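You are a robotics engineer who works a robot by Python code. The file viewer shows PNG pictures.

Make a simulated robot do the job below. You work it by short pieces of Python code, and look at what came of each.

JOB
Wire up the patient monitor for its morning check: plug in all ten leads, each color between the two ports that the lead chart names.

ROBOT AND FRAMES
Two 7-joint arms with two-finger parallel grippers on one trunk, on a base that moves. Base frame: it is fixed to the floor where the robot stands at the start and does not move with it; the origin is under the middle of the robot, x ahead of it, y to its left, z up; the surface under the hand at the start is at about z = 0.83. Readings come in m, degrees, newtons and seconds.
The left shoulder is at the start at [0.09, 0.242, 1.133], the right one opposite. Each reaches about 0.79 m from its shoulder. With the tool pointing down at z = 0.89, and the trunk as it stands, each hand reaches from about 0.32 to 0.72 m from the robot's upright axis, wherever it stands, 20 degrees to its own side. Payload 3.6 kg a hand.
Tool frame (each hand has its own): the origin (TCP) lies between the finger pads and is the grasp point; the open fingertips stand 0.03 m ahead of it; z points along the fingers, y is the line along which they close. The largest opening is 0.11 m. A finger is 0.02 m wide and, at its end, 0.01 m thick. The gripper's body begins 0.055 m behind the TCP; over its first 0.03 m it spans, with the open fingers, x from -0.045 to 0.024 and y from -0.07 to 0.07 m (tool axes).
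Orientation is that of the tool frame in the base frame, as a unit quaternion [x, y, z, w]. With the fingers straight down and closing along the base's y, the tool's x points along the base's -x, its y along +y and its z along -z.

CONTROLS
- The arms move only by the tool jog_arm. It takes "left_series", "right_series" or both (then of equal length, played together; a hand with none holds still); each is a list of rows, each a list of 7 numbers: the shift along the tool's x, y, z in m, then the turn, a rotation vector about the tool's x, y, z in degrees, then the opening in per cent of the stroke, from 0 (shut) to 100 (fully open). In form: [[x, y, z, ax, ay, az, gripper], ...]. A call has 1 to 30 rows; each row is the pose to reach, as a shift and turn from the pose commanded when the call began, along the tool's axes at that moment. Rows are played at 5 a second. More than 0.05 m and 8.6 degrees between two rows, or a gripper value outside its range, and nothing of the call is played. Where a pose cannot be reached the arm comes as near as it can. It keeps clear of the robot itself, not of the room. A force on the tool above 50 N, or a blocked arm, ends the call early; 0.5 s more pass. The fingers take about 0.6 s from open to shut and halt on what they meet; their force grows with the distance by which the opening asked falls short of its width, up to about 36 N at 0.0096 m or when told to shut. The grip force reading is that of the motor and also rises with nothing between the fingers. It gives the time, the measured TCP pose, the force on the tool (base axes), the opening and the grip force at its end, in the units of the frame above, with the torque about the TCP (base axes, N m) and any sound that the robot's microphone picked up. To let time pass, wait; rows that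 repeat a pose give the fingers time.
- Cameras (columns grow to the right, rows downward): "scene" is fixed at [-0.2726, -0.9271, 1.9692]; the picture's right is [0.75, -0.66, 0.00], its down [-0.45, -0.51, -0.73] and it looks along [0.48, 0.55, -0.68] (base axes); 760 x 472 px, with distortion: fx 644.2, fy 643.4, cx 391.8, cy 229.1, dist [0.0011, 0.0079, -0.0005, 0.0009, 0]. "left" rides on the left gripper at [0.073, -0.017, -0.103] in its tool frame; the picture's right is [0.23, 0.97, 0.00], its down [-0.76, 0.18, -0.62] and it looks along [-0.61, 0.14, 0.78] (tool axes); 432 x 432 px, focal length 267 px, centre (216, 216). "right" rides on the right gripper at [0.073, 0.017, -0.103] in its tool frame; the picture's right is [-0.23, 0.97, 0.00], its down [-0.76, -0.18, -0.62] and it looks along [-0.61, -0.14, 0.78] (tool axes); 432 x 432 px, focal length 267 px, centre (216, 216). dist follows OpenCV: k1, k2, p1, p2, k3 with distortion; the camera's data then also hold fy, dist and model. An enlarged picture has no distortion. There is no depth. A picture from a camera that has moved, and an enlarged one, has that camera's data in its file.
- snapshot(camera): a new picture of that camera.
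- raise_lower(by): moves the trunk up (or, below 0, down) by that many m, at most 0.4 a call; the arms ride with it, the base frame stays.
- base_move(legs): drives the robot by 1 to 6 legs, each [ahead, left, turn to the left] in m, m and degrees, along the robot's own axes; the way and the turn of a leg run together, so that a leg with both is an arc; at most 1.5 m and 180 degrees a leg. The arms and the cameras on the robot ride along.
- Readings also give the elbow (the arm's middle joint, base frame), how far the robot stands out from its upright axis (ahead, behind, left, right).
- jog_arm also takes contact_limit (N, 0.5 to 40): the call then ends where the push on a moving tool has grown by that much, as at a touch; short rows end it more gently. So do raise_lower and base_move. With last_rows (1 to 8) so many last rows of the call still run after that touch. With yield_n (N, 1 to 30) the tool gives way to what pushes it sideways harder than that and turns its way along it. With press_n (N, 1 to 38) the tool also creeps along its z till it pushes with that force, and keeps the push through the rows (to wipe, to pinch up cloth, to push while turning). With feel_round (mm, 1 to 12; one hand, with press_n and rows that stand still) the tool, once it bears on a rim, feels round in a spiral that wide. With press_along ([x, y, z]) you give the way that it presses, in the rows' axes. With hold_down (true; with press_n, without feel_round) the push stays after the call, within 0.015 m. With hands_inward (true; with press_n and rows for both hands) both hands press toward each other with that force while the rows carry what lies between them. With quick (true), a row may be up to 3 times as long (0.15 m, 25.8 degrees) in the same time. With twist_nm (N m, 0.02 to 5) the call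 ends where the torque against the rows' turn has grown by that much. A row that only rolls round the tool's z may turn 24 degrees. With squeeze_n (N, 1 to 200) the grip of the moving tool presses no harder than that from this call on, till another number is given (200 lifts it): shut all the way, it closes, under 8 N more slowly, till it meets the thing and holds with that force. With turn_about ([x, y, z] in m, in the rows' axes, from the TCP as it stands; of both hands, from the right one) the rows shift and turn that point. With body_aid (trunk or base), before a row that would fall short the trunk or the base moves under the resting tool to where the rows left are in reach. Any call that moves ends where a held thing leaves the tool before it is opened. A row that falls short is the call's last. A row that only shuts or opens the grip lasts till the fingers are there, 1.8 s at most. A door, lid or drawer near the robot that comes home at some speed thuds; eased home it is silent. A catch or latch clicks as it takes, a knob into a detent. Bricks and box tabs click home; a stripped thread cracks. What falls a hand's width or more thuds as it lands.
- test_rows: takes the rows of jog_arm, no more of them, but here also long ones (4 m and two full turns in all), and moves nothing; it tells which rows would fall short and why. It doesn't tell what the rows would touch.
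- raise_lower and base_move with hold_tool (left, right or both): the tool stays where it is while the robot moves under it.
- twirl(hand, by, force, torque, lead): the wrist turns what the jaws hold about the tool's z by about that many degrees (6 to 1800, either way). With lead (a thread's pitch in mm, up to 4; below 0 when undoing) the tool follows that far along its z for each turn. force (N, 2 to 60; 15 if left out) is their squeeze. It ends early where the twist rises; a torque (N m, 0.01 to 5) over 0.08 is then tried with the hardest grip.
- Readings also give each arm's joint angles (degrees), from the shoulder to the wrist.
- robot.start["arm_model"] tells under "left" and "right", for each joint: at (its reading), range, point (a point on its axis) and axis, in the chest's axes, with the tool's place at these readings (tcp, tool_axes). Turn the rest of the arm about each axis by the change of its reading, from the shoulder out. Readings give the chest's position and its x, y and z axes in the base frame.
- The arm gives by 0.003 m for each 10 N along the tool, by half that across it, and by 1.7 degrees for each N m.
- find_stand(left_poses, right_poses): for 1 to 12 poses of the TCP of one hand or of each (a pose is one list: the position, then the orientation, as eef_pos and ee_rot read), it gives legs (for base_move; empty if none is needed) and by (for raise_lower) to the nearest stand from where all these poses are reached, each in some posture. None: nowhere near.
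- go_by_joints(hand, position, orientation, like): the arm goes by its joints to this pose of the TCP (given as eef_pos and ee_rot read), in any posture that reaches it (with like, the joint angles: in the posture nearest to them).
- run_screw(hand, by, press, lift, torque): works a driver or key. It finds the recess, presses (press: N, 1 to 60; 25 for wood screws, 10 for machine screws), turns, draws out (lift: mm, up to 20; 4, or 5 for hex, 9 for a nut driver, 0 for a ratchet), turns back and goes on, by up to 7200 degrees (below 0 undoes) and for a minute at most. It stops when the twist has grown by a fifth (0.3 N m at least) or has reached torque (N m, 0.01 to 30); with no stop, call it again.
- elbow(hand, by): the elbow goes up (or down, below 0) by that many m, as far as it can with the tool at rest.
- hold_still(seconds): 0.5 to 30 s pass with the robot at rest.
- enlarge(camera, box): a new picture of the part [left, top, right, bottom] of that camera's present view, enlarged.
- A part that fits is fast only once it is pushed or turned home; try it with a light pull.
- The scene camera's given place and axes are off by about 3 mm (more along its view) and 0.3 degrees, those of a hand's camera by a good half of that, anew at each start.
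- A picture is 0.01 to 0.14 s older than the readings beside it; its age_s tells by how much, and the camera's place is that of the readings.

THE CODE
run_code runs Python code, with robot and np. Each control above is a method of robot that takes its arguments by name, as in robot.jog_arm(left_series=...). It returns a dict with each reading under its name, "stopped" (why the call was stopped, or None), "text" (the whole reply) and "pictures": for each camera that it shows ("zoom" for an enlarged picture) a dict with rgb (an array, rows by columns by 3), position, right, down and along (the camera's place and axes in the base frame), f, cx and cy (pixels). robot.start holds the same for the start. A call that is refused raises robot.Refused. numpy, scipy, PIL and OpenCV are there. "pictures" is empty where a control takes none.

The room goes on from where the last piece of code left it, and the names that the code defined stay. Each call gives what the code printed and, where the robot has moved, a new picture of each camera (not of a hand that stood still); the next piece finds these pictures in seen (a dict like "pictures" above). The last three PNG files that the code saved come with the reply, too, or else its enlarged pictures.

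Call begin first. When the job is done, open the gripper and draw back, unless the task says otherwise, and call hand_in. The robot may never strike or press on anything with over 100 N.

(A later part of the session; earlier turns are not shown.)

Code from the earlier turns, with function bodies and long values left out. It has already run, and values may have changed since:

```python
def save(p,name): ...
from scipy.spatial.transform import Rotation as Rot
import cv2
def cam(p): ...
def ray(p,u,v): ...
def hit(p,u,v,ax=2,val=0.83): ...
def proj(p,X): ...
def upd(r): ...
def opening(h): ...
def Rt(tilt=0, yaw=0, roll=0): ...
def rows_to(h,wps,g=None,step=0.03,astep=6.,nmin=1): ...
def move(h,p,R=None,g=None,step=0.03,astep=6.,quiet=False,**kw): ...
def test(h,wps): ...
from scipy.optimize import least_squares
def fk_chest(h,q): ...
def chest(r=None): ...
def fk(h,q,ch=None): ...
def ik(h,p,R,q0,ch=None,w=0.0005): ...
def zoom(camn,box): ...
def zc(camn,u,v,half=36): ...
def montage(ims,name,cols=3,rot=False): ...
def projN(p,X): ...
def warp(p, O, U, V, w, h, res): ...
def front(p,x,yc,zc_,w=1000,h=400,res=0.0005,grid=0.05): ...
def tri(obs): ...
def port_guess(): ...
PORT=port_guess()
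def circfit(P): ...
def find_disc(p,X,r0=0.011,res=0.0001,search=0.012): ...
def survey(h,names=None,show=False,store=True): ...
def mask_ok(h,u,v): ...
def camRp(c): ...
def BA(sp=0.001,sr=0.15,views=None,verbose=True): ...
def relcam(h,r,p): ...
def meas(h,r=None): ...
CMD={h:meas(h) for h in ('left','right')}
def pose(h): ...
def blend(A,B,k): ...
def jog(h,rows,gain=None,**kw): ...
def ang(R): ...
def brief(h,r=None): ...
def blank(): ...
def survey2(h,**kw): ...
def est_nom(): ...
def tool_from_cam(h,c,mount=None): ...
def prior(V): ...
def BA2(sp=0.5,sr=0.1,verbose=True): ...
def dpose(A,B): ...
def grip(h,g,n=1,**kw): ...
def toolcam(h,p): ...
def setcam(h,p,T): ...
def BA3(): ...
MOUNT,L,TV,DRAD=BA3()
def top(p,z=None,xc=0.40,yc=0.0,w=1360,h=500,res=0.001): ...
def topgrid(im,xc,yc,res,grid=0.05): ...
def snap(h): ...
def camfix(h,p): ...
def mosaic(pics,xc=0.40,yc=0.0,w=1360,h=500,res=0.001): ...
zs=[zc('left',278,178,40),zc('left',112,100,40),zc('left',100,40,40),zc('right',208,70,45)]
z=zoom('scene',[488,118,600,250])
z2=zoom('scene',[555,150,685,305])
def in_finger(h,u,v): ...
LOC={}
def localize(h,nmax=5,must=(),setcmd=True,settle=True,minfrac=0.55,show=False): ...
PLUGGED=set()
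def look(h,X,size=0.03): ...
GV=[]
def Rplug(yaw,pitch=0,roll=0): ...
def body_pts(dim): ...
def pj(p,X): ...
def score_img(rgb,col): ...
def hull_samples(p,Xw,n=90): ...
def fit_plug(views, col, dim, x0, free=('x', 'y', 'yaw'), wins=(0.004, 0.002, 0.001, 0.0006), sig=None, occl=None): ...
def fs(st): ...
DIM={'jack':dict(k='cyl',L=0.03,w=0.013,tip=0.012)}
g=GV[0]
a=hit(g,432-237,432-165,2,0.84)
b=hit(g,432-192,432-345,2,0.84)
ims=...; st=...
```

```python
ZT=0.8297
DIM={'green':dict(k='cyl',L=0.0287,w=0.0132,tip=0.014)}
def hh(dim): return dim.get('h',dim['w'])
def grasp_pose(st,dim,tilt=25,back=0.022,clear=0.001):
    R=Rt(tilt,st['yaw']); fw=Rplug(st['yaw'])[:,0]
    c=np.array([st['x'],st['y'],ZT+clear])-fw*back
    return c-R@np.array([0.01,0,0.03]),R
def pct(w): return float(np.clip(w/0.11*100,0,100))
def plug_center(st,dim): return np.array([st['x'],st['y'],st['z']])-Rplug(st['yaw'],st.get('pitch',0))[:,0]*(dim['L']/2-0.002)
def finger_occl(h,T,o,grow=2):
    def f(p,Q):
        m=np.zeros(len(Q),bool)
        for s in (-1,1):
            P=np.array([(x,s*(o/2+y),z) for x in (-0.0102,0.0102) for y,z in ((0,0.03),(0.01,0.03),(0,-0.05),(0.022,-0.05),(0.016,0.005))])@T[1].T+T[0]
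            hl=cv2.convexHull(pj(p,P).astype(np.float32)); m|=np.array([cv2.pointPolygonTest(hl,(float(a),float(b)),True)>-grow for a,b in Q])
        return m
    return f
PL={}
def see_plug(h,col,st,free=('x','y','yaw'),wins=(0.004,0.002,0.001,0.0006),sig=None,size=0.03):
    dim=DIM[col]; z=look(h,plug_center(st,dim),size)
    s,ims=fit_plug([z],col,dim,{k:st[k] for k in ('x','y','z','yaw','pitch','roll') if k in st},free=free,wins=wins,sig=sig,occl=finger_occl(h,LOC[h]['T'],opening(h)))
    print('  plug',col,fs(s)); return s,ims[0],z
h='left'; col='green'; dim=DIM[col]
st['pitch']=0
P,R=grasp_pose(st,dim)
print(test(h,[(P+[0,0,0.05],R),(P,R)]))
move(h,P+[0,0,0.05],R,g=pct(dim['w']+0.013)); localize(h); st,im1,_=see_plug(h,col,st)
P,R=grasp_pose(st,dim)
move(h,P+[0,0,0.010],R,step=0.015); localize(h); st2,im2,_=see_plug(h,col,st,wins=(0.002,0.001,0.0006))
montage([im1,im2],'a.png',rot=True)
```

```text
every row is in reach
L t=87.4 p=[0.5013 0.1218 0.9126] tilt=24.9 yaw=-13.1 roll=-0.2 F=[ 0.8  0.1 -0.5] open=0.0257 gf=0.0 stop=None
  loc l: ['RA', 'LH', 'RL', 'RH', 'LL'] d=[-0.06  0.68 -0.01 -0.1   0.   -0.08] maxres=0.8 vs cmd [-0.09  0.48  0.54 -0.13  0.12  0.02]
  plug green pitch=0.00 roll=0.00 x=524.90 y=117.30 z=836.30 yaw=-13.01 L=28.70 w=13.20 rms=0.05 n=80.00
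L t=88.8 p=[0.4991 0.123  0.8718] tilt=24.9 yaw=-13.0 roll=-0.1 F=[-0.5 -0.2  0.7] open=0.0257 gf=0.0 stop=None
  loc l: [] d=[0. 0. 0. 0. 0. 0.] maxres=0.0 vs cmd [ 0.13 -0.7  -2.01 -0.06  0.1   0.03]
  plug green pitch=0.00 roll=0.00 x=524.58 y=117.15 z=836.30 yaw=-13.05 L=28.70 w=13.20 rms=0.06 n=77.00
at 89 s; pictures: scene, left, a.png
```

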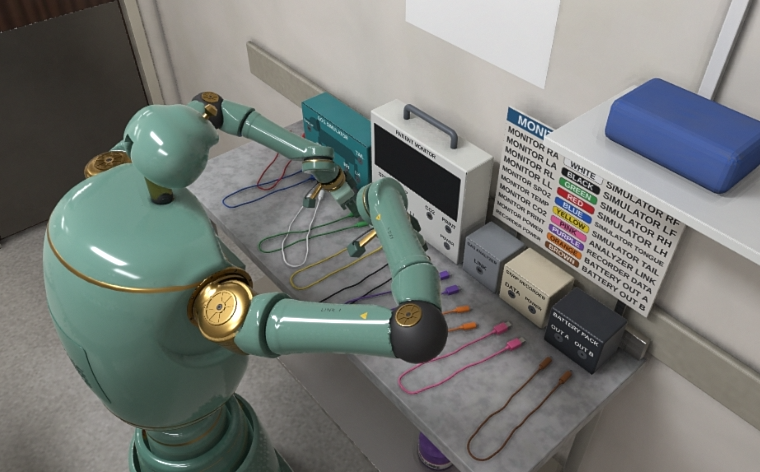

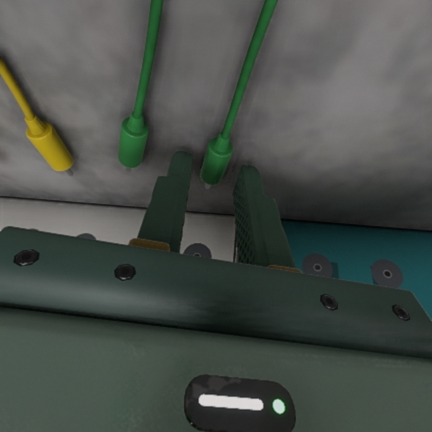

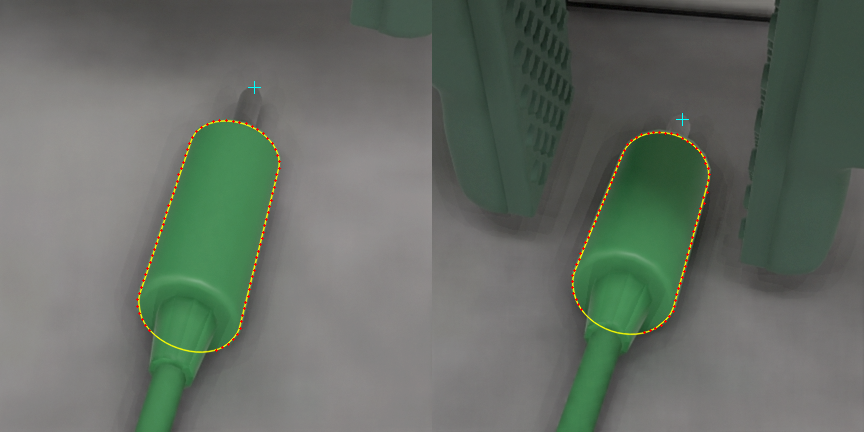

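```python
_src_localize=localize
def localize(h,**kw):
    old=CMD[h]; T=_src_localize(h,**kw)
    if not LOC[h]['ob']:
        CMD[h]=old; LOC[h]['T']=old; LOC[h]['pic']=setcam(h,LOC[h]['pic'],old); T=old
    return T
def st2T(st): return np.array([st['x'],st['y'],st['z']]),Rplug(st['yaw'],st.get('pitch',0),st.get('roll',0))
def T2st(T):
    y,p,r=Rot.from_matrix(T[1]).as_euler('ZYX',degrees=True); return dict(x=T[0][0],y=T[0][1],z=T[0][2],yaw=y,pitch=-p,roll=r)
def mul(A,B): return A[0]+A[1]@B[0],A[1]@B[1]
def inv(A): return -A[1].T@A[0],A[1].T
HOLD={}
P,R=grasp_pose(st2,dim)
move(h,P,R,step=0.005); localize(h); st3,im1,_=see_plug(h,col,st2,wins=(0.002,0.001,0.0006))
HOLD[h]=mul(inv(CMD[h]),st2T(st3)); print('in tool before',HOLD[h][0]*1e3)
r=grip(h,0,3); brief(h)
localize(h); s4,im2,_=see_plug(h,col,st3,wins=(0.002,0.001,0.0006))
move(h,P+[0,0,0.04],R,step=0.015); localize(h)
s5,im3,z=see_plug(h,col,T2st(mul(CMD[h],HOLD[h])),free=('x','y','z','yaw','pitch'),wins=(0.002,0.001,0.0006),sig=dict(x=0.5,y=0.5,z=1,yaw=1,pitch=3))
print('in tool',mul(inv(CMD[h]),st2T(s5))[0]*1e3)
montage([im1,im2,im3],'a.png',rot=True)
```

```text
L t=90.0 p=[0.5002 0.1242 0.8634] tilt=24.9 yaw=-13.0 roll=-0.1 F=[0.5 0.8 0.2] open=0.0257 gf=0.1 stop=None
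  loc l: [] d=[0. 0. 0. 0. 0. 0.] maxres=0.0 vs cmd [ 0.47  0.28  0.95 -0.06  0.13  0.1 ]
  plug green pitch=0.00 roll=0.00 x=523.86 y=116.79 z=836.30 yaw=-13.08 L=28.70 w=13.20 rms=0.08 n=78.00
in tool before [-11.737   -0.5189  33.9598]
L t=91.5 p=[0.4988 0.1227 0.8624] tilt=25.1 yaw=-12.9 roll=0.2 F=[-0.1 -0.3 -0.5] open=0.0121 gf=36.0 stop=None
  loc l: [] d=[0. 0. 0. 0. 0. 0.] maxres=0.0 vs cmd [-0.13 -0.49 -0.02  0.23 -0.12  0.11]
  plug green pitch=0.00 roll=0.00 x=525.12 y=118.11 z=836.30 yaw=-11.07 L=28.70 w=13.20 rms=0.13 n=16.00
L t=93.0 p=[0.499  0.1214 0.9027] tilt=25.1 yaw=-12.9 roll=0.2 F=[0.2 0.2 0.2] open=0.0121 gf=36.8 stop=None
  loc l: ['LH', 'RH'] d=[ 0.36  1.16  0.63  0.07 -0.02  0.  ] maxres=0.7 vs cmd [ 0.75  0.52  0.06  0.18 -0.13  0.06]
  plug green pitch=0.31 roll=0.25 x=524.55 y=117.98 z=877.69 yaw=-12.20 L=28.70 w=13.20 rms=0.05 n=23.00
in tool [-12.0459   0.3845  32.8549]
at 94 s; pictures: scene, left, a.png
```

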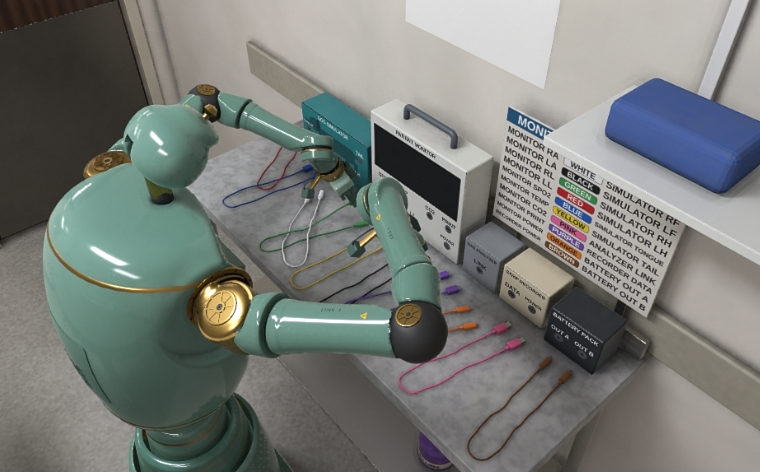

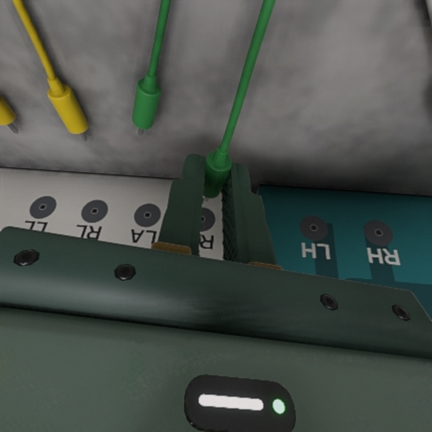

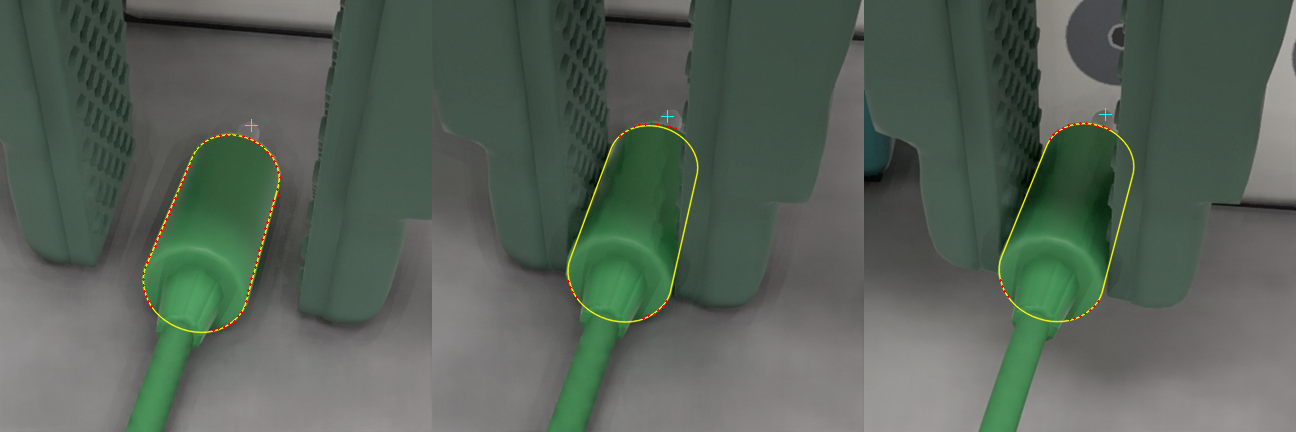

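```python
HOLD['left']=mul(inv(CMD['left']),st2T(s5))
for p,R in [((0.49,-0.06,0.93),Rt(25,50)),((0.48,-0.07,0.93),Rt(25,40)),((0.47,-0.08,0.94),Rt(25,30))]:
    tx=test('right',[(p,R)]); print(tx)
    if 'every' in tx: break
move('right',p,R); localize('right')
localize('left')
Tp=mul(CMD['left'],HOLD['left']); tip=Tp[0]+Tp[1][:,0]*0.014; print(tip)
z=look('right',tip-Tp[1][:,0]*0.015,0.03)
def overlay(z,Tp,dim,extra=()):
    im=(255*(np.array(z['rgb'])/255.)**0.7).astype(np.uint8).copy(); U=pj(z,body_pts(dim)@Tp[1].T+Tp[0])
    cv2.polylines(im,[np.round((cv2.convexHull(U.astype(np.float32))-0.5)*8).astype(np.int32)],True,(255,255,0),1,cv2.LINE_AA,3)
    t=pj(z,Tp[0]+Tp[1][:,0]*dim['tip']); cv2.drawMarker(im,(int(t[0]),int(t[1])),(0,255,255),0,12)
    for X in extra:
        t=pj(z,X); cv2.drawMarker(im,(int(t[0]),int(t[1])),(255,0,255),1,10)
    return im
montage([overlay(z,Tp,dim),z],'a.png',rot=True)
```

```text
right hand would fall short: row 6 (row 6: joint 7 at its end (1 is at the shoulder); short by 0.021 m and 4.0 degrees; another posture of the arm reaches the last pose; with body_aid the robot looks for a place from which the rows are in reach)
every row is in reach
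R t=95.8 p=[ 0.4814 -0.0722  0.9294] tilt=24.8 yaw=39.8 roll=0.3 F=[0.2 0.9 0.3] open=0.1100 gf=0.0 stop=None
  loc r: ['PRINT', 'POWER', 'LL', 'RL', 'LA'] d=[-0.37  0.28  0.28  0.02 -0.    0.03] maxres=0.7 vs cmd [ 0.17 -0.57  1.07  0.13  0.17 -0.23]
  loc l: ['LH', 'RH'] d=[ 0.33  1.11  0.51  0.07 -0.02  0.  ] maxres=0.8 vs cmd [ 0.07 -0.01 -0.22 -0.    0.   -0.  ]
[0.5383 0.115  0.8775]
at 97 s; pictures: scene, right, a.png
```

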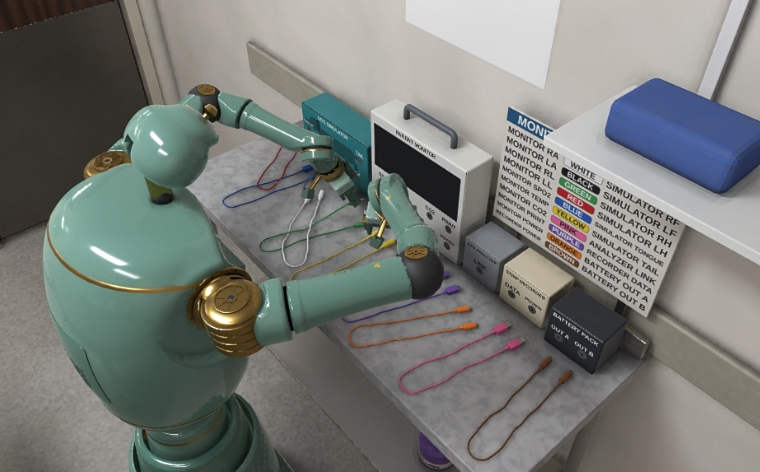

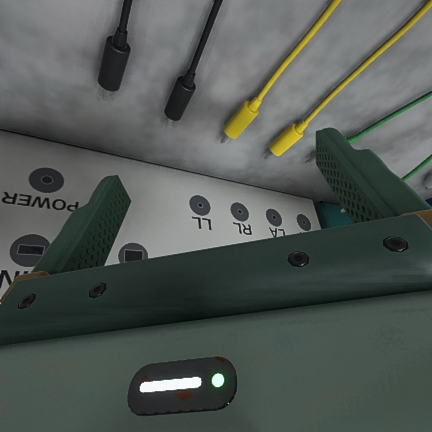

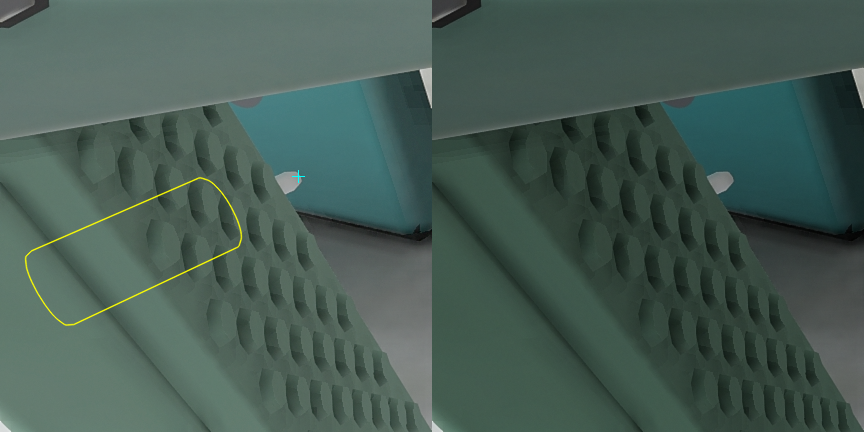

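```python
move('right',(0.40,-0.25,1.02),Rt(25,0))
def tool_for_plug(h,Tp): return mul(Tp,inv(HOLD[h]))
def low_corner(T): return (T[0]+T[1]@np.array([0.01,0,0.03]))[2]
def put_down(h,col,x,y,yaw,lift=0.05):
    dim=DIM[col]; tilt=ang(CMD[h][1])[0]; R=Rt(tilt,yaw)
    P=np.array([x,y,ZT+hh(dim)/2+0.0003])-R@HOLD[h][0]
    P[2]+=max(0,ZT+0.0007-low_corner((P,R)))
    up=max(CMD[h][0][2]-P[2],0.04)
    move(h,P+[0,0,up],R,step=0.02,astep=4); 
    if up>0.05: move(h,P+[0,0,0.045],R,step=0.02)
    localize(h)
    move(h,P+[0,0,0.008],R,step=0.015,quiet=True); move(h,P,R,step=0.004)
    PL[h]=T2st(mul(CMD[h],HOLD[h])); PL[h].update(z=ZT+hh(dim)/2,pitch=0,roll=0)
    grip(h,pct(dim['w']+0.011),3)
    move(h,P+[0,0,lift],R,step=0.015); localize(h)
    s,im,_=see_plug(h,col,PL[h]); return s,im
sGl,im=put_down('left','green',0.545,0.163,-10)
montage([im],'a.png',rot=True)
```

```text
R t=98.8 p=[ 0.4002 -0.2486  1.0193] tilt=25.2 yaw=-0.1 roll=-0.3 F=[-0.2  0.   0.1] open=0.1100 gf=0.1 stop=None
L t=99.9 p=[0.5207 0.1669 0.9029] tilt=24.8 yaw=-10.2 roll=0.0 F=[-0.3 -0.1 -0.2] open=0.0121 gf=36.2 stop=None
  loc l: ['RA', 'RH', 'LA', 'RL'] d=[ 0.01  0.47  0.13 -0.07 -0.   -0.05] maxres=0.7 vs cmd [ 0.35 -0.08 -0.07 -0.04  0.17 -0.19]
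L t=102.5 p=[0.5212 0.1661 0.8626] tilt=24.9 yaw=-10.2 roll=0.0 F=[1.3 0.5 0.4] open=0.0121 gf=36.0 stop=None
L t=104.7 p=[0.5192 0.1649 0.9119] tilt=25.3 yaw=-9.8 roll=0.3 F=[ 0.9  0.4 -0.5] open=0.0243 gf=0.0 stop=None
  loc l: ['RA', 'RH', 'LA', 'RL'] d=[ 0.25  1.27 -0.04 -0.06 -0.   -0.07] maxres=1.0 vs cmd [-0.63 -0.58  0.06  0.09 -0.17  0.05]
  plug green pitch=0.00 roll=0.00 x=545.40 y=163.15 z=836.30 yaw=-7.40 L=28.70 w=13.20 rms=0.05 n=79.00
at 105 s; pictures: scene, right, left, a.png
```

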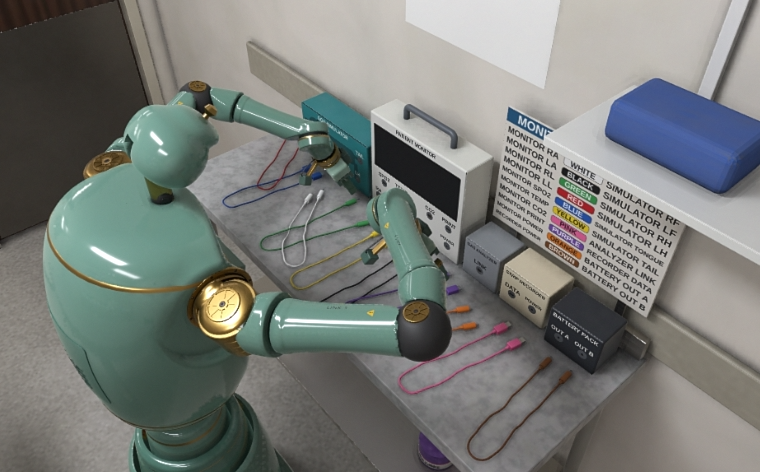

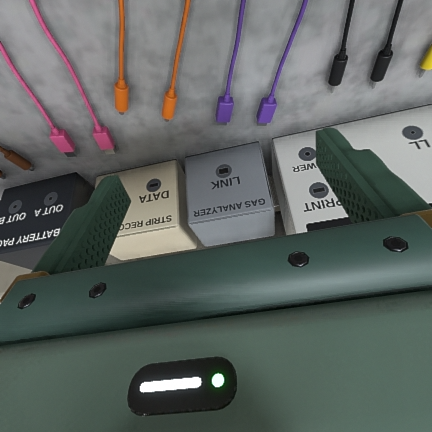

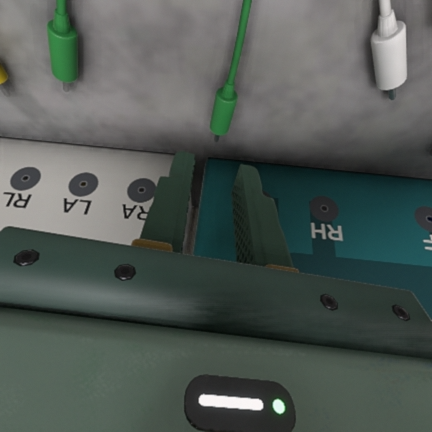

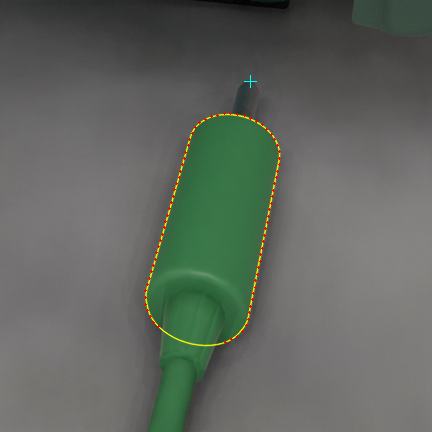

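```python
def coarse(p,col,dim,xc,yc,yaw0,rad=0.025,dyaw=35):
    res=0.0005; W=int(2*(rad+0.035)/res)//2*2; z=ZT+hh(dim)/2
    im=warp(p,(xc,yc,z),(0,-1,0),(-1,0,0),W,W,res); S=score_img(im,col); bad=im.sum(2)==0; S[bad]=np.median(S[~bad])
    n=51; i,j=np.meshgrid(np.arange(-n,n+1),np.arange(-n,n+1)); X=-j*res; Y=-i*res; best=(-1e9,)
    ii,jj=np.meshgrid(np.arange(W)-W/2,np.arange(W)-W/2); out=np.hypot(ii,jj)*res>rad
    for yaw in np.arange(yaw0-dyaw,yaw0+dyaw+1,3):
        c,s=np.cos(np.radians(yaw)),np.sin(np.radians(yaw)); a=X*c+Y*s; b=-X*s+Y*c
        ins=(abs(a)<dim['L']/2+0.002)&(abs(b)<dim['w']/2); ring=(abs(a)<dim['L']/2+0.008)&(abs(b)<dim['w']/2+0.005)&~ins&((abs(b)>0.004))
        K=ins/ins.sum()-ring/ring.sum(); Cc=cv2.filter2D(S,-1,K.astype(np.float32)); Cc[out]=-1e9
        k=np.unravel_index(Cc.argmax(),Cc.shape)
        if Cc[k]>best[0]: best=(Cc[k],yaw,xc-(k[0]-W/2)*res,yc-(k[1]-W/2)*res)
    _,yaw,x,y=best; f=Rplug(yaw)[:,0]*dim['L']/2
    return dict(x=x+f[0],y=y+f[1],z=z,yaw=float(yaw),pitch=0,roll=0)
def travel(h,P,R,g=None,zsafe=None,step=0.03,astep=6):
    p0,R0_=CMD[h]; P=np.asarray(P,float)
    tx=test(h,[(P,R)])
    if 'every' not in tx: print('REACH:',tx); raise RuntimeError('reach')
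    return move(h,P,R,g=g,step=step,astep=astep)
def hover(h,col,xc,yc,yaw,up=0.06,tilt=25,rad=0.025,new=False,toolyaw=None):
    dim=DIM[col]; f=Rplug(yaw)[:,0]*dim['L']/2
    P,R=grasp_pose(dict(x=xc+f[0],y=yc+f[1],yaw=yaw if toolyaw is None else toolyaw),dim,tilt)
    travel(h,P+[0,0,up],R,g=pct(dim['w']+0.013)); localize(h)
    z=look(h,(xc,yc,ZT+0.006),rad+0.025); s=coarse(z,col,dim,xc,yc,yaw,rad)
    if new:
        for it in range(2):
            s,im,z=see_plug(h,col,s,free=('x','y','yaw','L','w'),wins=(0.004,0.003,0.002,0.001,0.0006))
            dim['L'],dim['w']=s['L'],s['w']; s['z']=ZT+hh(dim)/2
    s,im,z=see_plug(h,col,s); PL[h]=s
    return s,im
DIM['white']=dict(k='cyl',L=0.029,w=0.015,tip=0.014)
move('left',(0.50,0.18,0.93),Rt(25,0))
s,im=hover('left','white',0.49,0.245,38,new=True)
montage([im],'a.png',rot=True)
```

```text
L t=106.0 p=[0.4985 0.1824 0.9291] tilt=25.1 yaw=-0.2 roll=-0.3 F=[0.2 0.1 0. ] open=0.0243 gf=0.0 stop=None
L t=107.8 p=[0.481  0.2393 0.9215] tilt=24.9 yaw=38.1 roll=-0.1 F=[1.  0.2 0.3] open=0.0282 gf=0.1 stop=None
  loc l: ['LH', 'RH', 'LF'] d=[ 0.42  0.65  0.49  0.02 -0.03  0.06] maxres=0.7 vs cmd [ 1.39  1.34 -0.08 -0.03  0.04  0.16]
  plug white pitch=0.00 roll=0.00 x=498.51 y=253.22 z=837.20 yaw=34.82 L=28.58 w=13.62 rms=0.01 n=80.00
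  plug white pitch=0.00 roll=0.00 x=498.95 y=253.67 z=836.51 yaw=34.87 L=28.72 w=13.68 rms=0.01 n=80.00
  plug white pitch=0.00 roll=0.00 x=498.94 y=253.64 z=836.54 yaw=34.85 L=28.72 w=13.68 rms=0.03 n=80.00
at 108 s; pictures: scene, left, a.png
```

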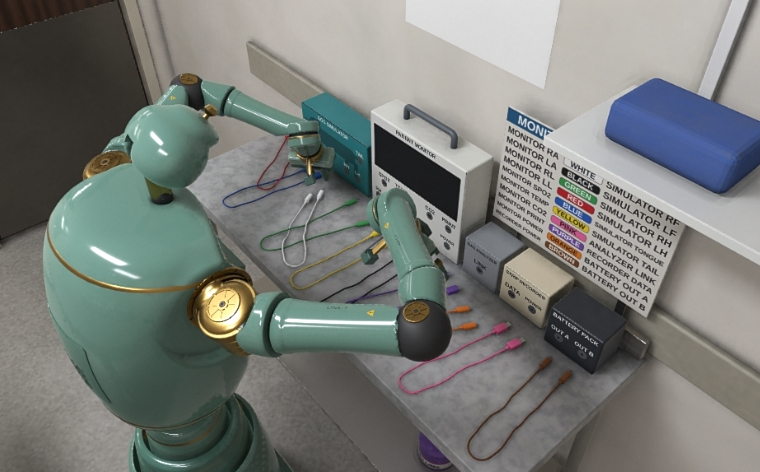

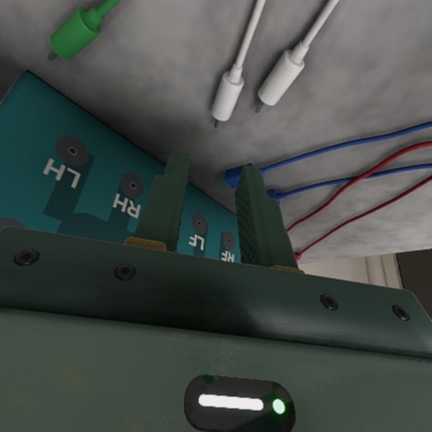

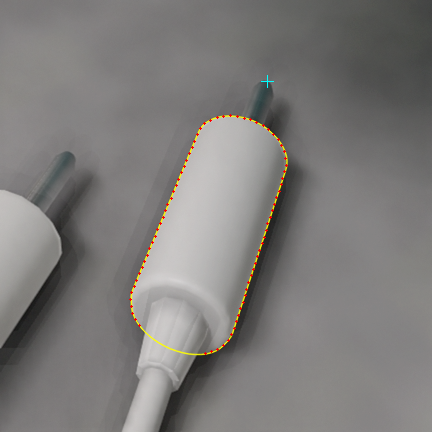

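```python
HC={}
def inhand(h,col,show=True):
    dim=DIM[col]; T=LOC[h]['T']; tilt=HC[h]['tilt']
    # work in a frame where the tool has yaw 0 and the pick-up tilt
    Tv=(np.zeros(3),Rt(tilt)); s0=T2st(mul(Tv,HOLD[h])); Tp=mul(T,HOLD[h])
    z=look(h,Tp[0]-Tp[1][:,0]*(dim['L']/2-0.002),0.027); zv=setcam(h,z,Tv)
    s,ims=fit_plug([zv],col,dim,s0,free=('x','y','z','yaw','pitch'),wins=(0.002,0.001,0.0006,0.0004),sig=dict(x=0.3,y=0.5,z=1,yaw=0.7,pitch=3),occl=finger_occl(h,Tv,opening(h)+0.001,grow=1))
    print('  in hand',fs(s)); HOLD[h]=mul(inv(Tv),st2T(s)); HC[h]['st']=s
    return ims[0]
def grab(h,col,gap=0.011,tilt=25,back=0.022,lift=0.04,clear=0.001):
    dim=DIM[col]; s=PL[h]; P,R=grasp_pose(s,dim,tilt,back,clear)
    g=pct(dim['w']+gap)
    if np.linalg.norm(Rot.from_matrix(R.T@CMD[h][1]).as_rotvec(degrees=True))>6 or np.linalg.norm((P-CMD[h][0])[:2])>0.008:
        move(h,P+[0,0,0.05],R,g=g,quiet=True); localize(h); s,_,_=see_plug(h,col,s); P,R=grasp_pose(s,dim,tilt,back,clear)
    move(h,P+[0,0,0.03],R,g=g,step=0.012,quiet=True)
    r=move(h,P,R,step=0.008,gain=0,contact_limit=6)
    if r['stopped']: raise RuntimeError('touch on the way down')
    localize(h); s3,im1,_=see_plug(h,col,s,wins=(0.002,0.001,0.0006))
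    Tv=(np.zeros(3),Rt(tilt)); sv=T2st(mul(Tv,mul(inv(CMD[h]),st2T(s3)))); print('  before shut',fs(sv))
    if abs(sv['y'])>0.003: raise RuntimeError('not centred')
    sv.update(y=0,yaw=0,roll=0); HOLD[h]=mul(inv(Tv),st2T(sv)); HC[h]=dict(col=col,tilt=tilt)
    grip(h,0,3); brief(h); HC[h]['open']=opening(h)
    move(h,CMD[h][0]+[0,0,lift],R,step=0.012); localize(h); im2=inhand(h,col)
    return [im1,im2]
ims=grab('left','white',gap=0.009)
montage(ims,'a.png',rot=True)
```

```text
L t=110.9 p=[0.4777 0.2386 0.8648] tilt=25.0 yaw=34.6 roll=0.2 F=[ 1.4 -0.8  4.2] open=0.0220 gf=0.1 stop=None
  loc l: [] d=[0. 0. 0. 0. 0. 0.] maxres=0.0 vs cmd [ 0.33 -1.05  2.58  0.1   0.05 -0.29]
  plug white pitch=0.00 roll=0.00 x=495.25 y=251.65 z=836.54 yaw=35.84 L=28.72 w=13.68 rms=0.14 n=51.00
  before shut x=21.45 y=0.47 z=-25.58 yaw=0.99 pitch=-0.00 roll=0.00
L t=112.3 p=[0.4778 0.2379 0.8636] tilt=25.3 yaw=34.6 roll=0.1 F=[1.3 0.  3.7] open=0.0121 gf=36.8 stop=None
L t=113.5 p=[0.4778 0.2364 0.9031] tilt=25.1 yaw=34.7 roll=0.1 F=[0.3 0.3 0.4] open=0.0121 gf=35.9 stop=None
  loc l: ['LH', 'RH'] d=[-0.44  1.1  -0.28  0.04  0.02  0.03] maxres=0.6 vs cmd [-0.15 -0.41  0.64  0.12  0.14 -0.11]
  in hand pitch=0.43 roll=0.00 x=25.57 y=0.25 z=-27.54 yaw=-0.07 L=28.72 w=13.68 rms=0.04 n=33.00
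at 114 s; pictures: scene, left, a.png
```

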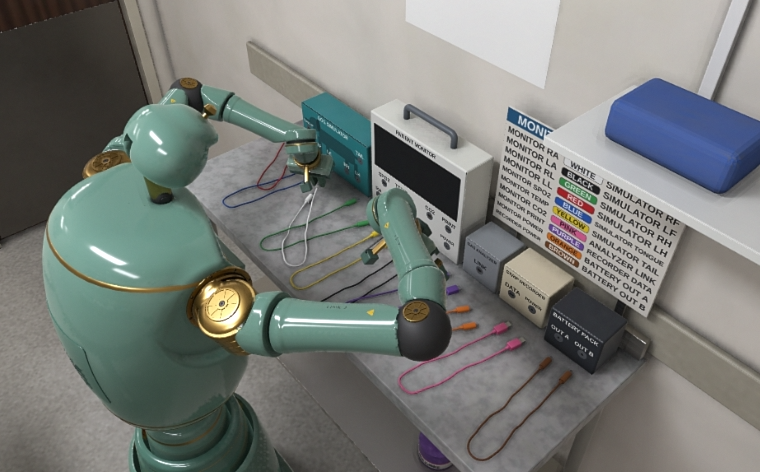

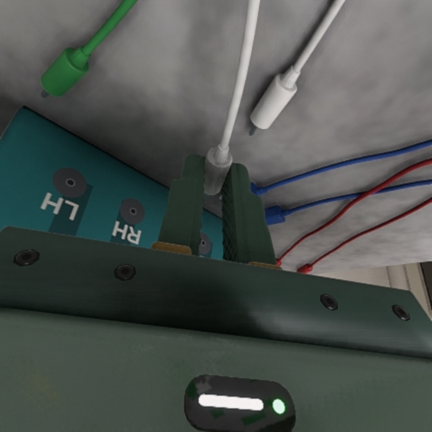

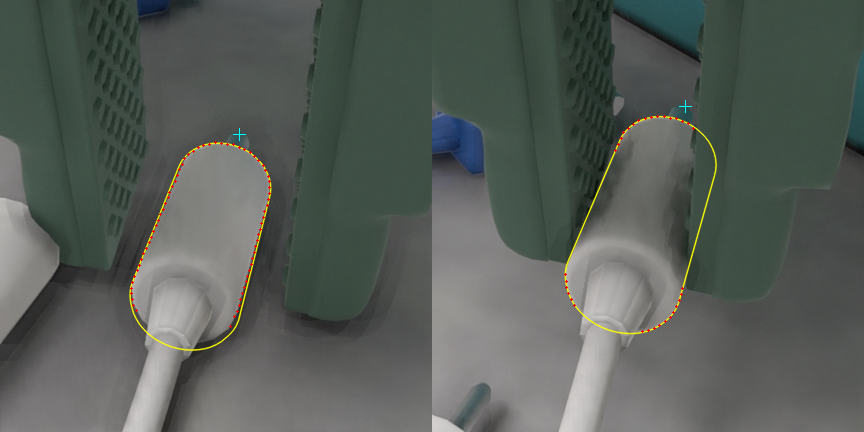

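```python
PYAW={n:0. for n in PORT}; PYAW['OUTA']=PYAW['OUTB']=np.degrees(np.arctan2(PORT['OUTB'][0]-PORT['OUTA'][0],PORT['OUTA'][1]-PORT['OUTB'][1]))
print(PYAW['OUTA'])
def plug_target(h,port,gap,roll=None):
    # gap: distance of the pin's tip from the face
    dim=DIM[HC[h]['col']]; s=HC[h]['st']
    ro=s['roll'] if dim['k']=='cyl' else 0
    Rp=Rplug(PYAW[port],0,ro+HC[h].get('roll',0))
    return PORT[port]-Rp[:,0]*(gap+dim['tip']),Rp
def err(h,port,T=None):
    dim=DIM[HC[h]['col']]; Tp=mul(T or CMD[h],HOLD[h]); tip=Tp[0]+Tp[1][:,0]*dim['tip']; Rw=Rplug(PYAW[port])
    s=T2st((np.zeros(3),Rw.T@Tp[1])); return np.r_[Rw.T@(tip-PORT[port])*1e3,s['yaw'],s['pitch'],s['roll']].round(2)
def view_hold(h,port=None,size=0.035):
    dim=DIM[HC[h]['col']]; Tp=mul(LOC[h]['T'],HOLD[h]); z=look(h,Tp[0]-Tp[1][:,0]*0.003,size)
    return overlay(z,Tp,dim,[PORT[port]] if port else [])
def lineup(h,port,gap0=0.02,gap=0.004):
    P,R=tool_for_plug(h,plug_target(h,port,gap0)); travel(h,P,R,step=0.02,astep=4)
    localize(h); im0=inhand(h,HC[h]['col']); print('  err',err(h,port)); im1=view_hold(h,port,0.045)
    for it in range(3):
        P,R=tool_for_plug(h,plug_target(h,port,gap)); move(h,P,R,step=0.008,quiet=True,gain=0); localize(h); e=err(h,port); print('  err',e)
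        if np.hypot(e[1],e[2])<0.25: break
    brief(h)
    return [im0,im1,view_hold(h,port)]
travel('left',(0.495,0.17,0.915),Rt(25,10),step=0.02,astep=4)
ims=lineup('left','RA')
montage(ims,'a.png',rot=True)
```

```text
1.392975063745595
L t=115.9 p=[0.4946 0.1701 0.9146] tilt=25.2 yaw=10.1 roll=-0.1 F=[ 0.4 -1.1  0. ] open=0.0121 gf=35.7 stop=None
L t=117.2 p=[0.5234 0.1078 0.8975] tilt=24.7 yaw=0.2 roll=-0.3 F=[ 0.6 -0.5  0.8] open=0.0121 gf=36.1 stop=None
  loc l: ['LA', 'RL', 'LH', 'RH'] d=[-0.09  0.12 -0.37  0.01  0.01 -0.02] maxres=0.7 vs cmd [ 0.08  0.15 -0.11 -0.26 -0.06  0.05]
  in hand pitch=0.29 roll=0.00 x=25.56 y=0.31 z=-27.57 yaw=0.11 L=28.72 w=13.68 rms=0.05 n=27.00
  err [-20.12   0.09  -0.01   0.25  -0.04  -0.33]
  loc l: ['LA', 'RL', 'LH', 'RH'] d=[ 0.36  0.44  0.59 -0.04 -0.01 -0.06] maxres=1.1 vs cmd [ 0.06 -0.42  0.49  0.13 -0.13 -0.23]
  err [-3.88 -0.51  0.58 -0.23  0.13  0.13]
  loc l: ['LA', 'RL', 'LH', 'RH'] d=[ 0.54  0.61 -0.52 -0.07  0.   -0.  ] maxres=0.8 vs cmd [-0.04  0.35 -0.17 -0.25  0.16  0.27]
  err [-4.12  0.42 -0.28  0.27 -0.16 -0.25]
  loc l: ['LA', 'RL', 'LH', 'RH'] d=[ 0.88  1.44 -0.16 -0.03 -0.01 -0.07] maxres=1.2 vs cmd [ 0.43  0.07  0.2   0.14 -0.05 -0.21]
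  err [-3.55 -0.    0.23 -0.21  0.05  0.14]
L t=121.1 p=[0.5399 0.1065 0.8973] tilt=24.7 yaw=-0.2 roll=0.3 F=[ 0.6 -0.6  0. ] open=0.0121 gf=36.1 stop=None
at 121 s; pictures: scene, left, a.png
```

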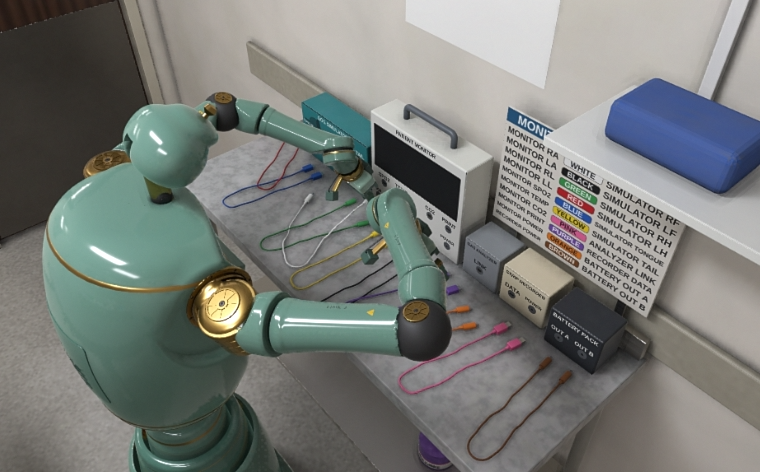

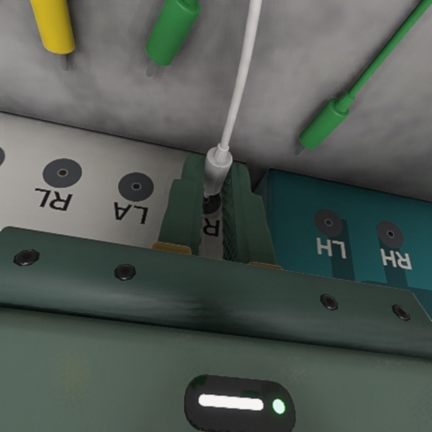

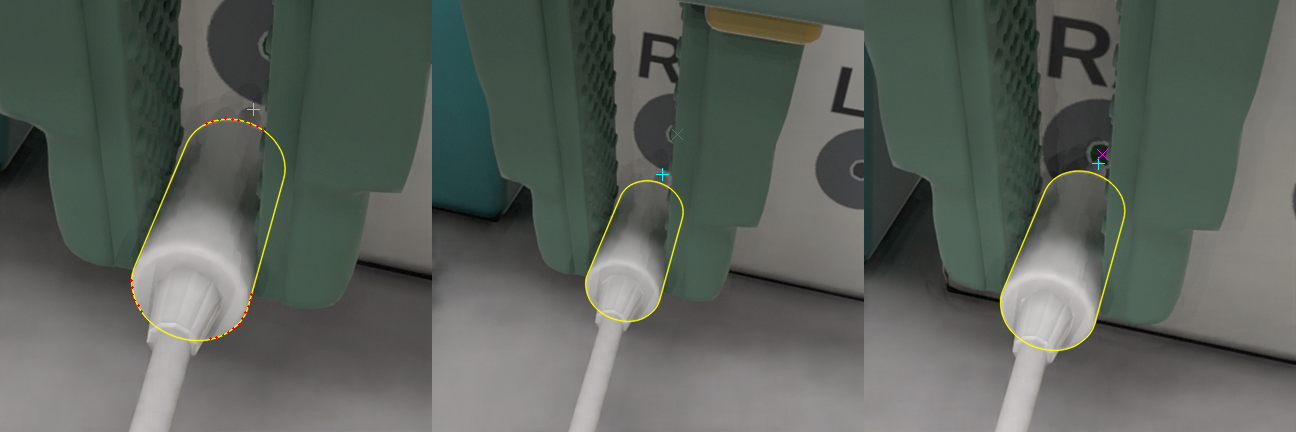

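```python
def shift(h,d,step=0.002,hold=2,g=None,**kw):
    p,R=CMD[h]; rows=rows_to(h,[(p+np.asarray(d,float),R)],g=g,step=step); rows+= [rows[-1]]*hold
    return jog(h,rows,gain=0,**kw)
h='left'
for d in (0.005,0.004,0.004):
    r=shift(h,(d,0,0),contact_limit=8); brief(h); print('   ',r[h+'_moment'],err(h,'RA'))
    if r['stopped']: break
localize(h,setcmd=False); print(err(h,'RA',LOC[h]['T']))
montage([view_hold(h,'RA')],'a.png',rot=True)
```

```text
L t=122.2 p=[0.5447 0.1086 0.8964] tilt=24.7 yaw=-0.2 roll=0.3 F=[-0.4 -0.1  0.3] open=0.0121 gf=35.8 stop=None
    [0.0, -0.02, 0.04] [ 1.45 -0.    0.23 -0.21  0.05  0.14]
L t=123.4 p=[0.5489 0.108  0.8961] tilt=24.8 yaw=-0.2 roll=0.3 F=[-1.  -0.2  2.2] open=0.0121 gf=36.3 stop=None
    [-0.03, -0.04, -0.02] [ 5.45 -0.    0.23 -0.21  0.05  0.14]
L t=124.6 p=[0.5507 0.1073 0.8969] tilt=24.8 yaw=-0.2 roll=0.0 F=[-3.4 -0.3  1.3] open=0.0121 gf=36.4 stop=None
    [-0.01, -0.01, -0.01] [ 9.45 -0.    0.23 -0.21  0.05  0.14]
  loc l: ['LA', 'RL', 'LH', 'RH'] d=[ 0.53  0.27  0.2  -0.02 -0.01 -0.07] maxres=0.9 vs cmd [-2.17 -0.16 -0.17 -0.06 -0.01  0.02]
[ 7.29 -0.17  0.07 -0.19  0.06  0.09]
at 125 s; pictures: scene, left, a.png
```

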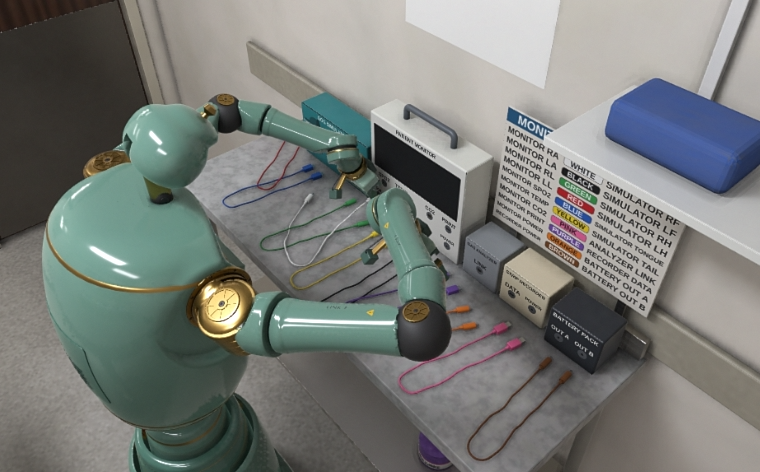

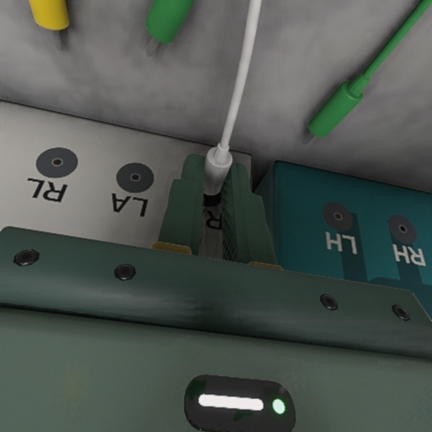

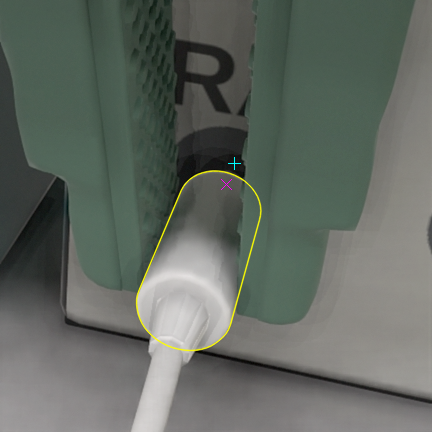

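```python
for k in range(7):
    r=shift(h,(0.002,0,0),step=0.001,contact_limit=12); localize(h,setcmd=False,nmax=3,settle=False)
    print('F',r[h+'_force'],r[h+'_moment'],'cmd',err(h,'RA')[0],'true',err(h,'RA',LOC[h]['T']),r['stopped'])
    if r['stopped'] or r[h+'_force'][0]<-16: break
montage([view_hold(h,'RA')],'a.png',rot=True)
```

```text
loc l: ['LA', 'RL', 'LH'] d=[ 0.24  0.15  0.12  0.   -0.   -0.01] maxres=0.7 vs cmd [-2.77 -0.24  0.01  0.01  0.21  0.11]
F [-5.3, 0.9, 2.4] [0.03, 0.11, 0.06] cmd 11.45 true [ 8.58 -0.16  0.09 -0.1  -0.16  0.15] None
  loc l: ['LA', 'RL', 'LH'] d=[ 0.56  0.4  -0.78 -0.03  0.   -0.04] maxres=0.8 vs cmd [-4.21 -0.2   0.05 -0.    0.28  0.04]
F [-7.2, 0.3, 2.5] [0.0, 0.16, 0.0] cmd 13.45 true [ 9.11 -0.18  0.09 -0.17 -0.23  0.14] None
  loc l: ['LA', 'RL', 'LH'] d=[-0.32 -0.09 -0.02 -0.08  0.    0.02] maxres=0.6 vs cmd [-5.12 -0.22  0.19  0.02  0.52  0.07]
F [-10.6, 0.1, 2.7] [0.03, 0.23, 0.03] cmd 15.45 true [10.08 -0.17  0.06 -0.14 -0.47  0.16] None
  > heard: snap
  loc l: ['LA', 'RL', 'LH'] d=[ 0.53  0.28  0.28 -0.07 -0.01 -0.04] maxres=1.0 vs cmd [-4.07 -0.27  0.07  0.05  0.41  0.09]
F [-8.3, 0.4, 1.8] [0.02, 0.19, 0.01] cmd 17.45 true [13.19 -0.19  0.02 -0.12 -0.36  0.19] None
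  loc l: ['LA', 'RL', 'LH'] d=[ 0.48  0.6   0.27  0.   -0.01 -0.05] maxres=1.0 vs cmd [-4.72 -0.24  0.1   0.04  0.47  0.05]
F [-9.1, 0.9, 1.7] [0.05, 0.18, 0.04] cmd 19.45 true [14.51 -0.19  0.01 -0.16 -0.42  0.18] None
  loc l: ['LA', 'RL', 'LH'] d=[ 0.54  1.09  0.15  0.02 -0.01 -0.02] maxres=0.8 vs cmd [-6.63 -0.22  0.17  0.    0.63  0.06]
F [-14.4, 0.2, 2.3] [-0.01, 0.27, 0.05] cmd 21.45 true [14.51 -0.18 -0.03 -0.15 -0.58  0.15] None
  loc l: ['LA', 'RL', 'LH'] d=[ 0.49  0.97 -0.48 -0.05 -0.    0.01] maxres=0.8 vs cmd [-8.51 -0.26  0.24  0.02  0.86  0.11]
F [-18.4, 1.3, 2.3] [-0.01, 0.34, 0.0] cmd 23.45 true [14.53 -0.18 -0.11 -0.09 -0.81  0.16] None
at 134 s; pictures: scene, left, a.png
```

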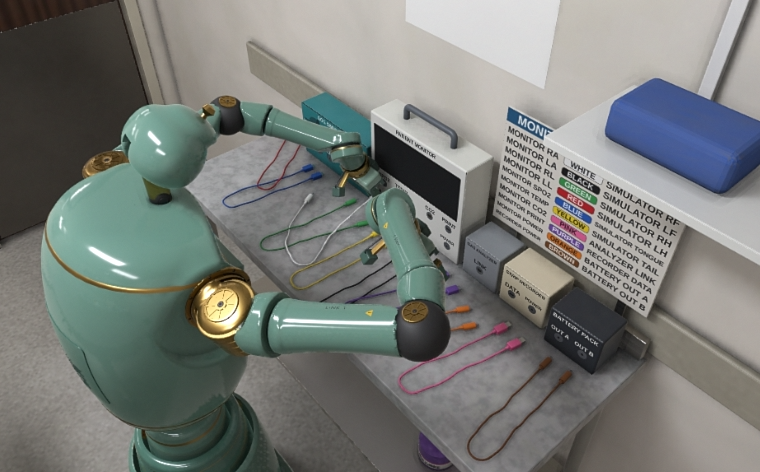

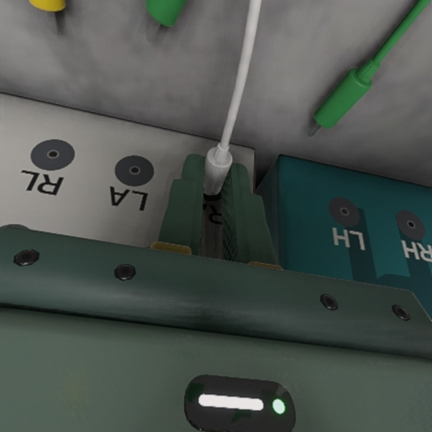

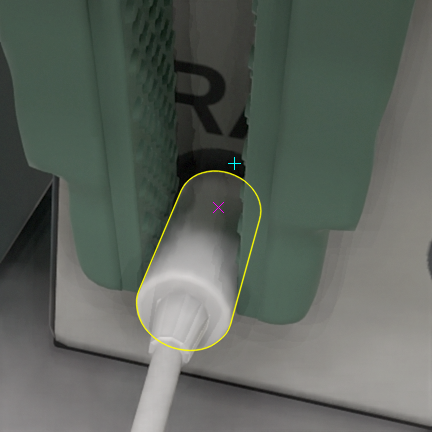

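```python
def probe(h,port,r,nmax=3):
    import io,contextlib
    with contextlib.redirect_stdout(io.StringIO()): localize(h,setcmd=False,nmax=nmax,settle=False)
    e=err(h,port,LOC[h]['T']) if LOC[h]['ob'] else err(h,port,meas(h))
    print('  F',r[h+'_force'],'cmd',err(h,port)[0],'true',e,len(LOC[h]['ob']),r['stopped']); return e
r=shift(h,(-0.0085,0,0)); probe(h,'RA',r)
r=shift(h,(-0.002,0,0)); probe(h,'RA',r)
r=shift(h,(0.005,0,0)); probe(h,'RA',r)
r=shift(h,(-0.002,0,0)); probe(h,'RA',r)
def release(h,port,gap=0.009,up=0.05):
    col=HC[h]['col']; dim=DIM[col]
    grip(h,pct(dim['w']+gap),3); brief(h); PLUGGED.add(port)
    p,R=CMD[h]; z=R[:,2]
    rows=rows_to(h,[(p-z*0.02,R),(p-z*0.02+np.array([-0.012,0,up-0.018]),R)],step=0.008)
    r=jog(h,rows,gain=0); brief(h)
    return seated(h,port,col)
def seated(h,port,col,loc=True):
    if loc: localize(h)
    dim=DIM[col]; s=dict(x=PORT[port][0]+0.0005,y=PORT[port][1],z=PORT[port][2],yaw=PYAW[port],pitch=0,roll=0)
    z=look(h,plug_center(s,dim),0.03)
    s,ims=fit_plug([z],col,dim,s,free=('x','y','yaw','pitch'),wins=(0.002,0.001,0.0006),sig=dict(y=0.5,yaw=2,pitch=2),occl=finger_occl(h,LOC[h]['T'],opening(h)))
    print('  seated',port,col,'front-port mm',((np.array([s['x'],s['y'],s['z']])-PORT[port])*1e3).round(2),fs(s)); return ims[0]
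im=release('left','RA')
montage([im],'a.png',rot=True)
```

```text
F [-0.6, 0.6, 1.6] cmd 14.95 true [14.54 -0.18 -0.   -0.18  0.07  0.14] 3 None
  F [4.9, -2.0, -0.2] cmd 12.95 true [14.5  -0.18  0.04 -0.35  0.3   0.08] 3 None
  F [-6.1, -0.2, 1.3] cmd 17.95 true [14.52 -0.18 -0.02 -0.27 -0.1   0.13] 3 None
  F [-2.5, 0.2, 0.6] cmd 15.95 true [14.53 -0.19 -0.02 -0.17  0.11  0.17] 3 None
L t=138.9 p=[0.5602 0.1074 0.897 ] tilt=24.8 yaw=-0.3 roll=0.2 F=[-0.3  0.3 -0.5] open=0.0233 gf=0.1 stop=None
L t=141.0 p=[0.5384 0.1073 0.9472] tilt=24.8 yaw=-0.3 roll=0.2 F=[-0.2  0.7 -0.5] open=0.0233 gf=0.0 stop=None
  loc l: ['TEMP', 'LA', 'RL', 'LH', 'LL'] d=[ 0.91  0.32  0.32 -0.03 -0.02 -0.01] maxres=1.1 vs cmd [-0.67  0.03  0.02  0.02 -0.05  0.02]
  seated RA white front-port mm [ 0.57 -0.13  0.  ] pitch=0.50 roll=0.00 x=584.24 y=108.16 z=869.36 yaw=-0.10 L=28.72 w=13.68 rms=0.04 n=79.00
at 141 s; pictures: scene, left, a.png
```

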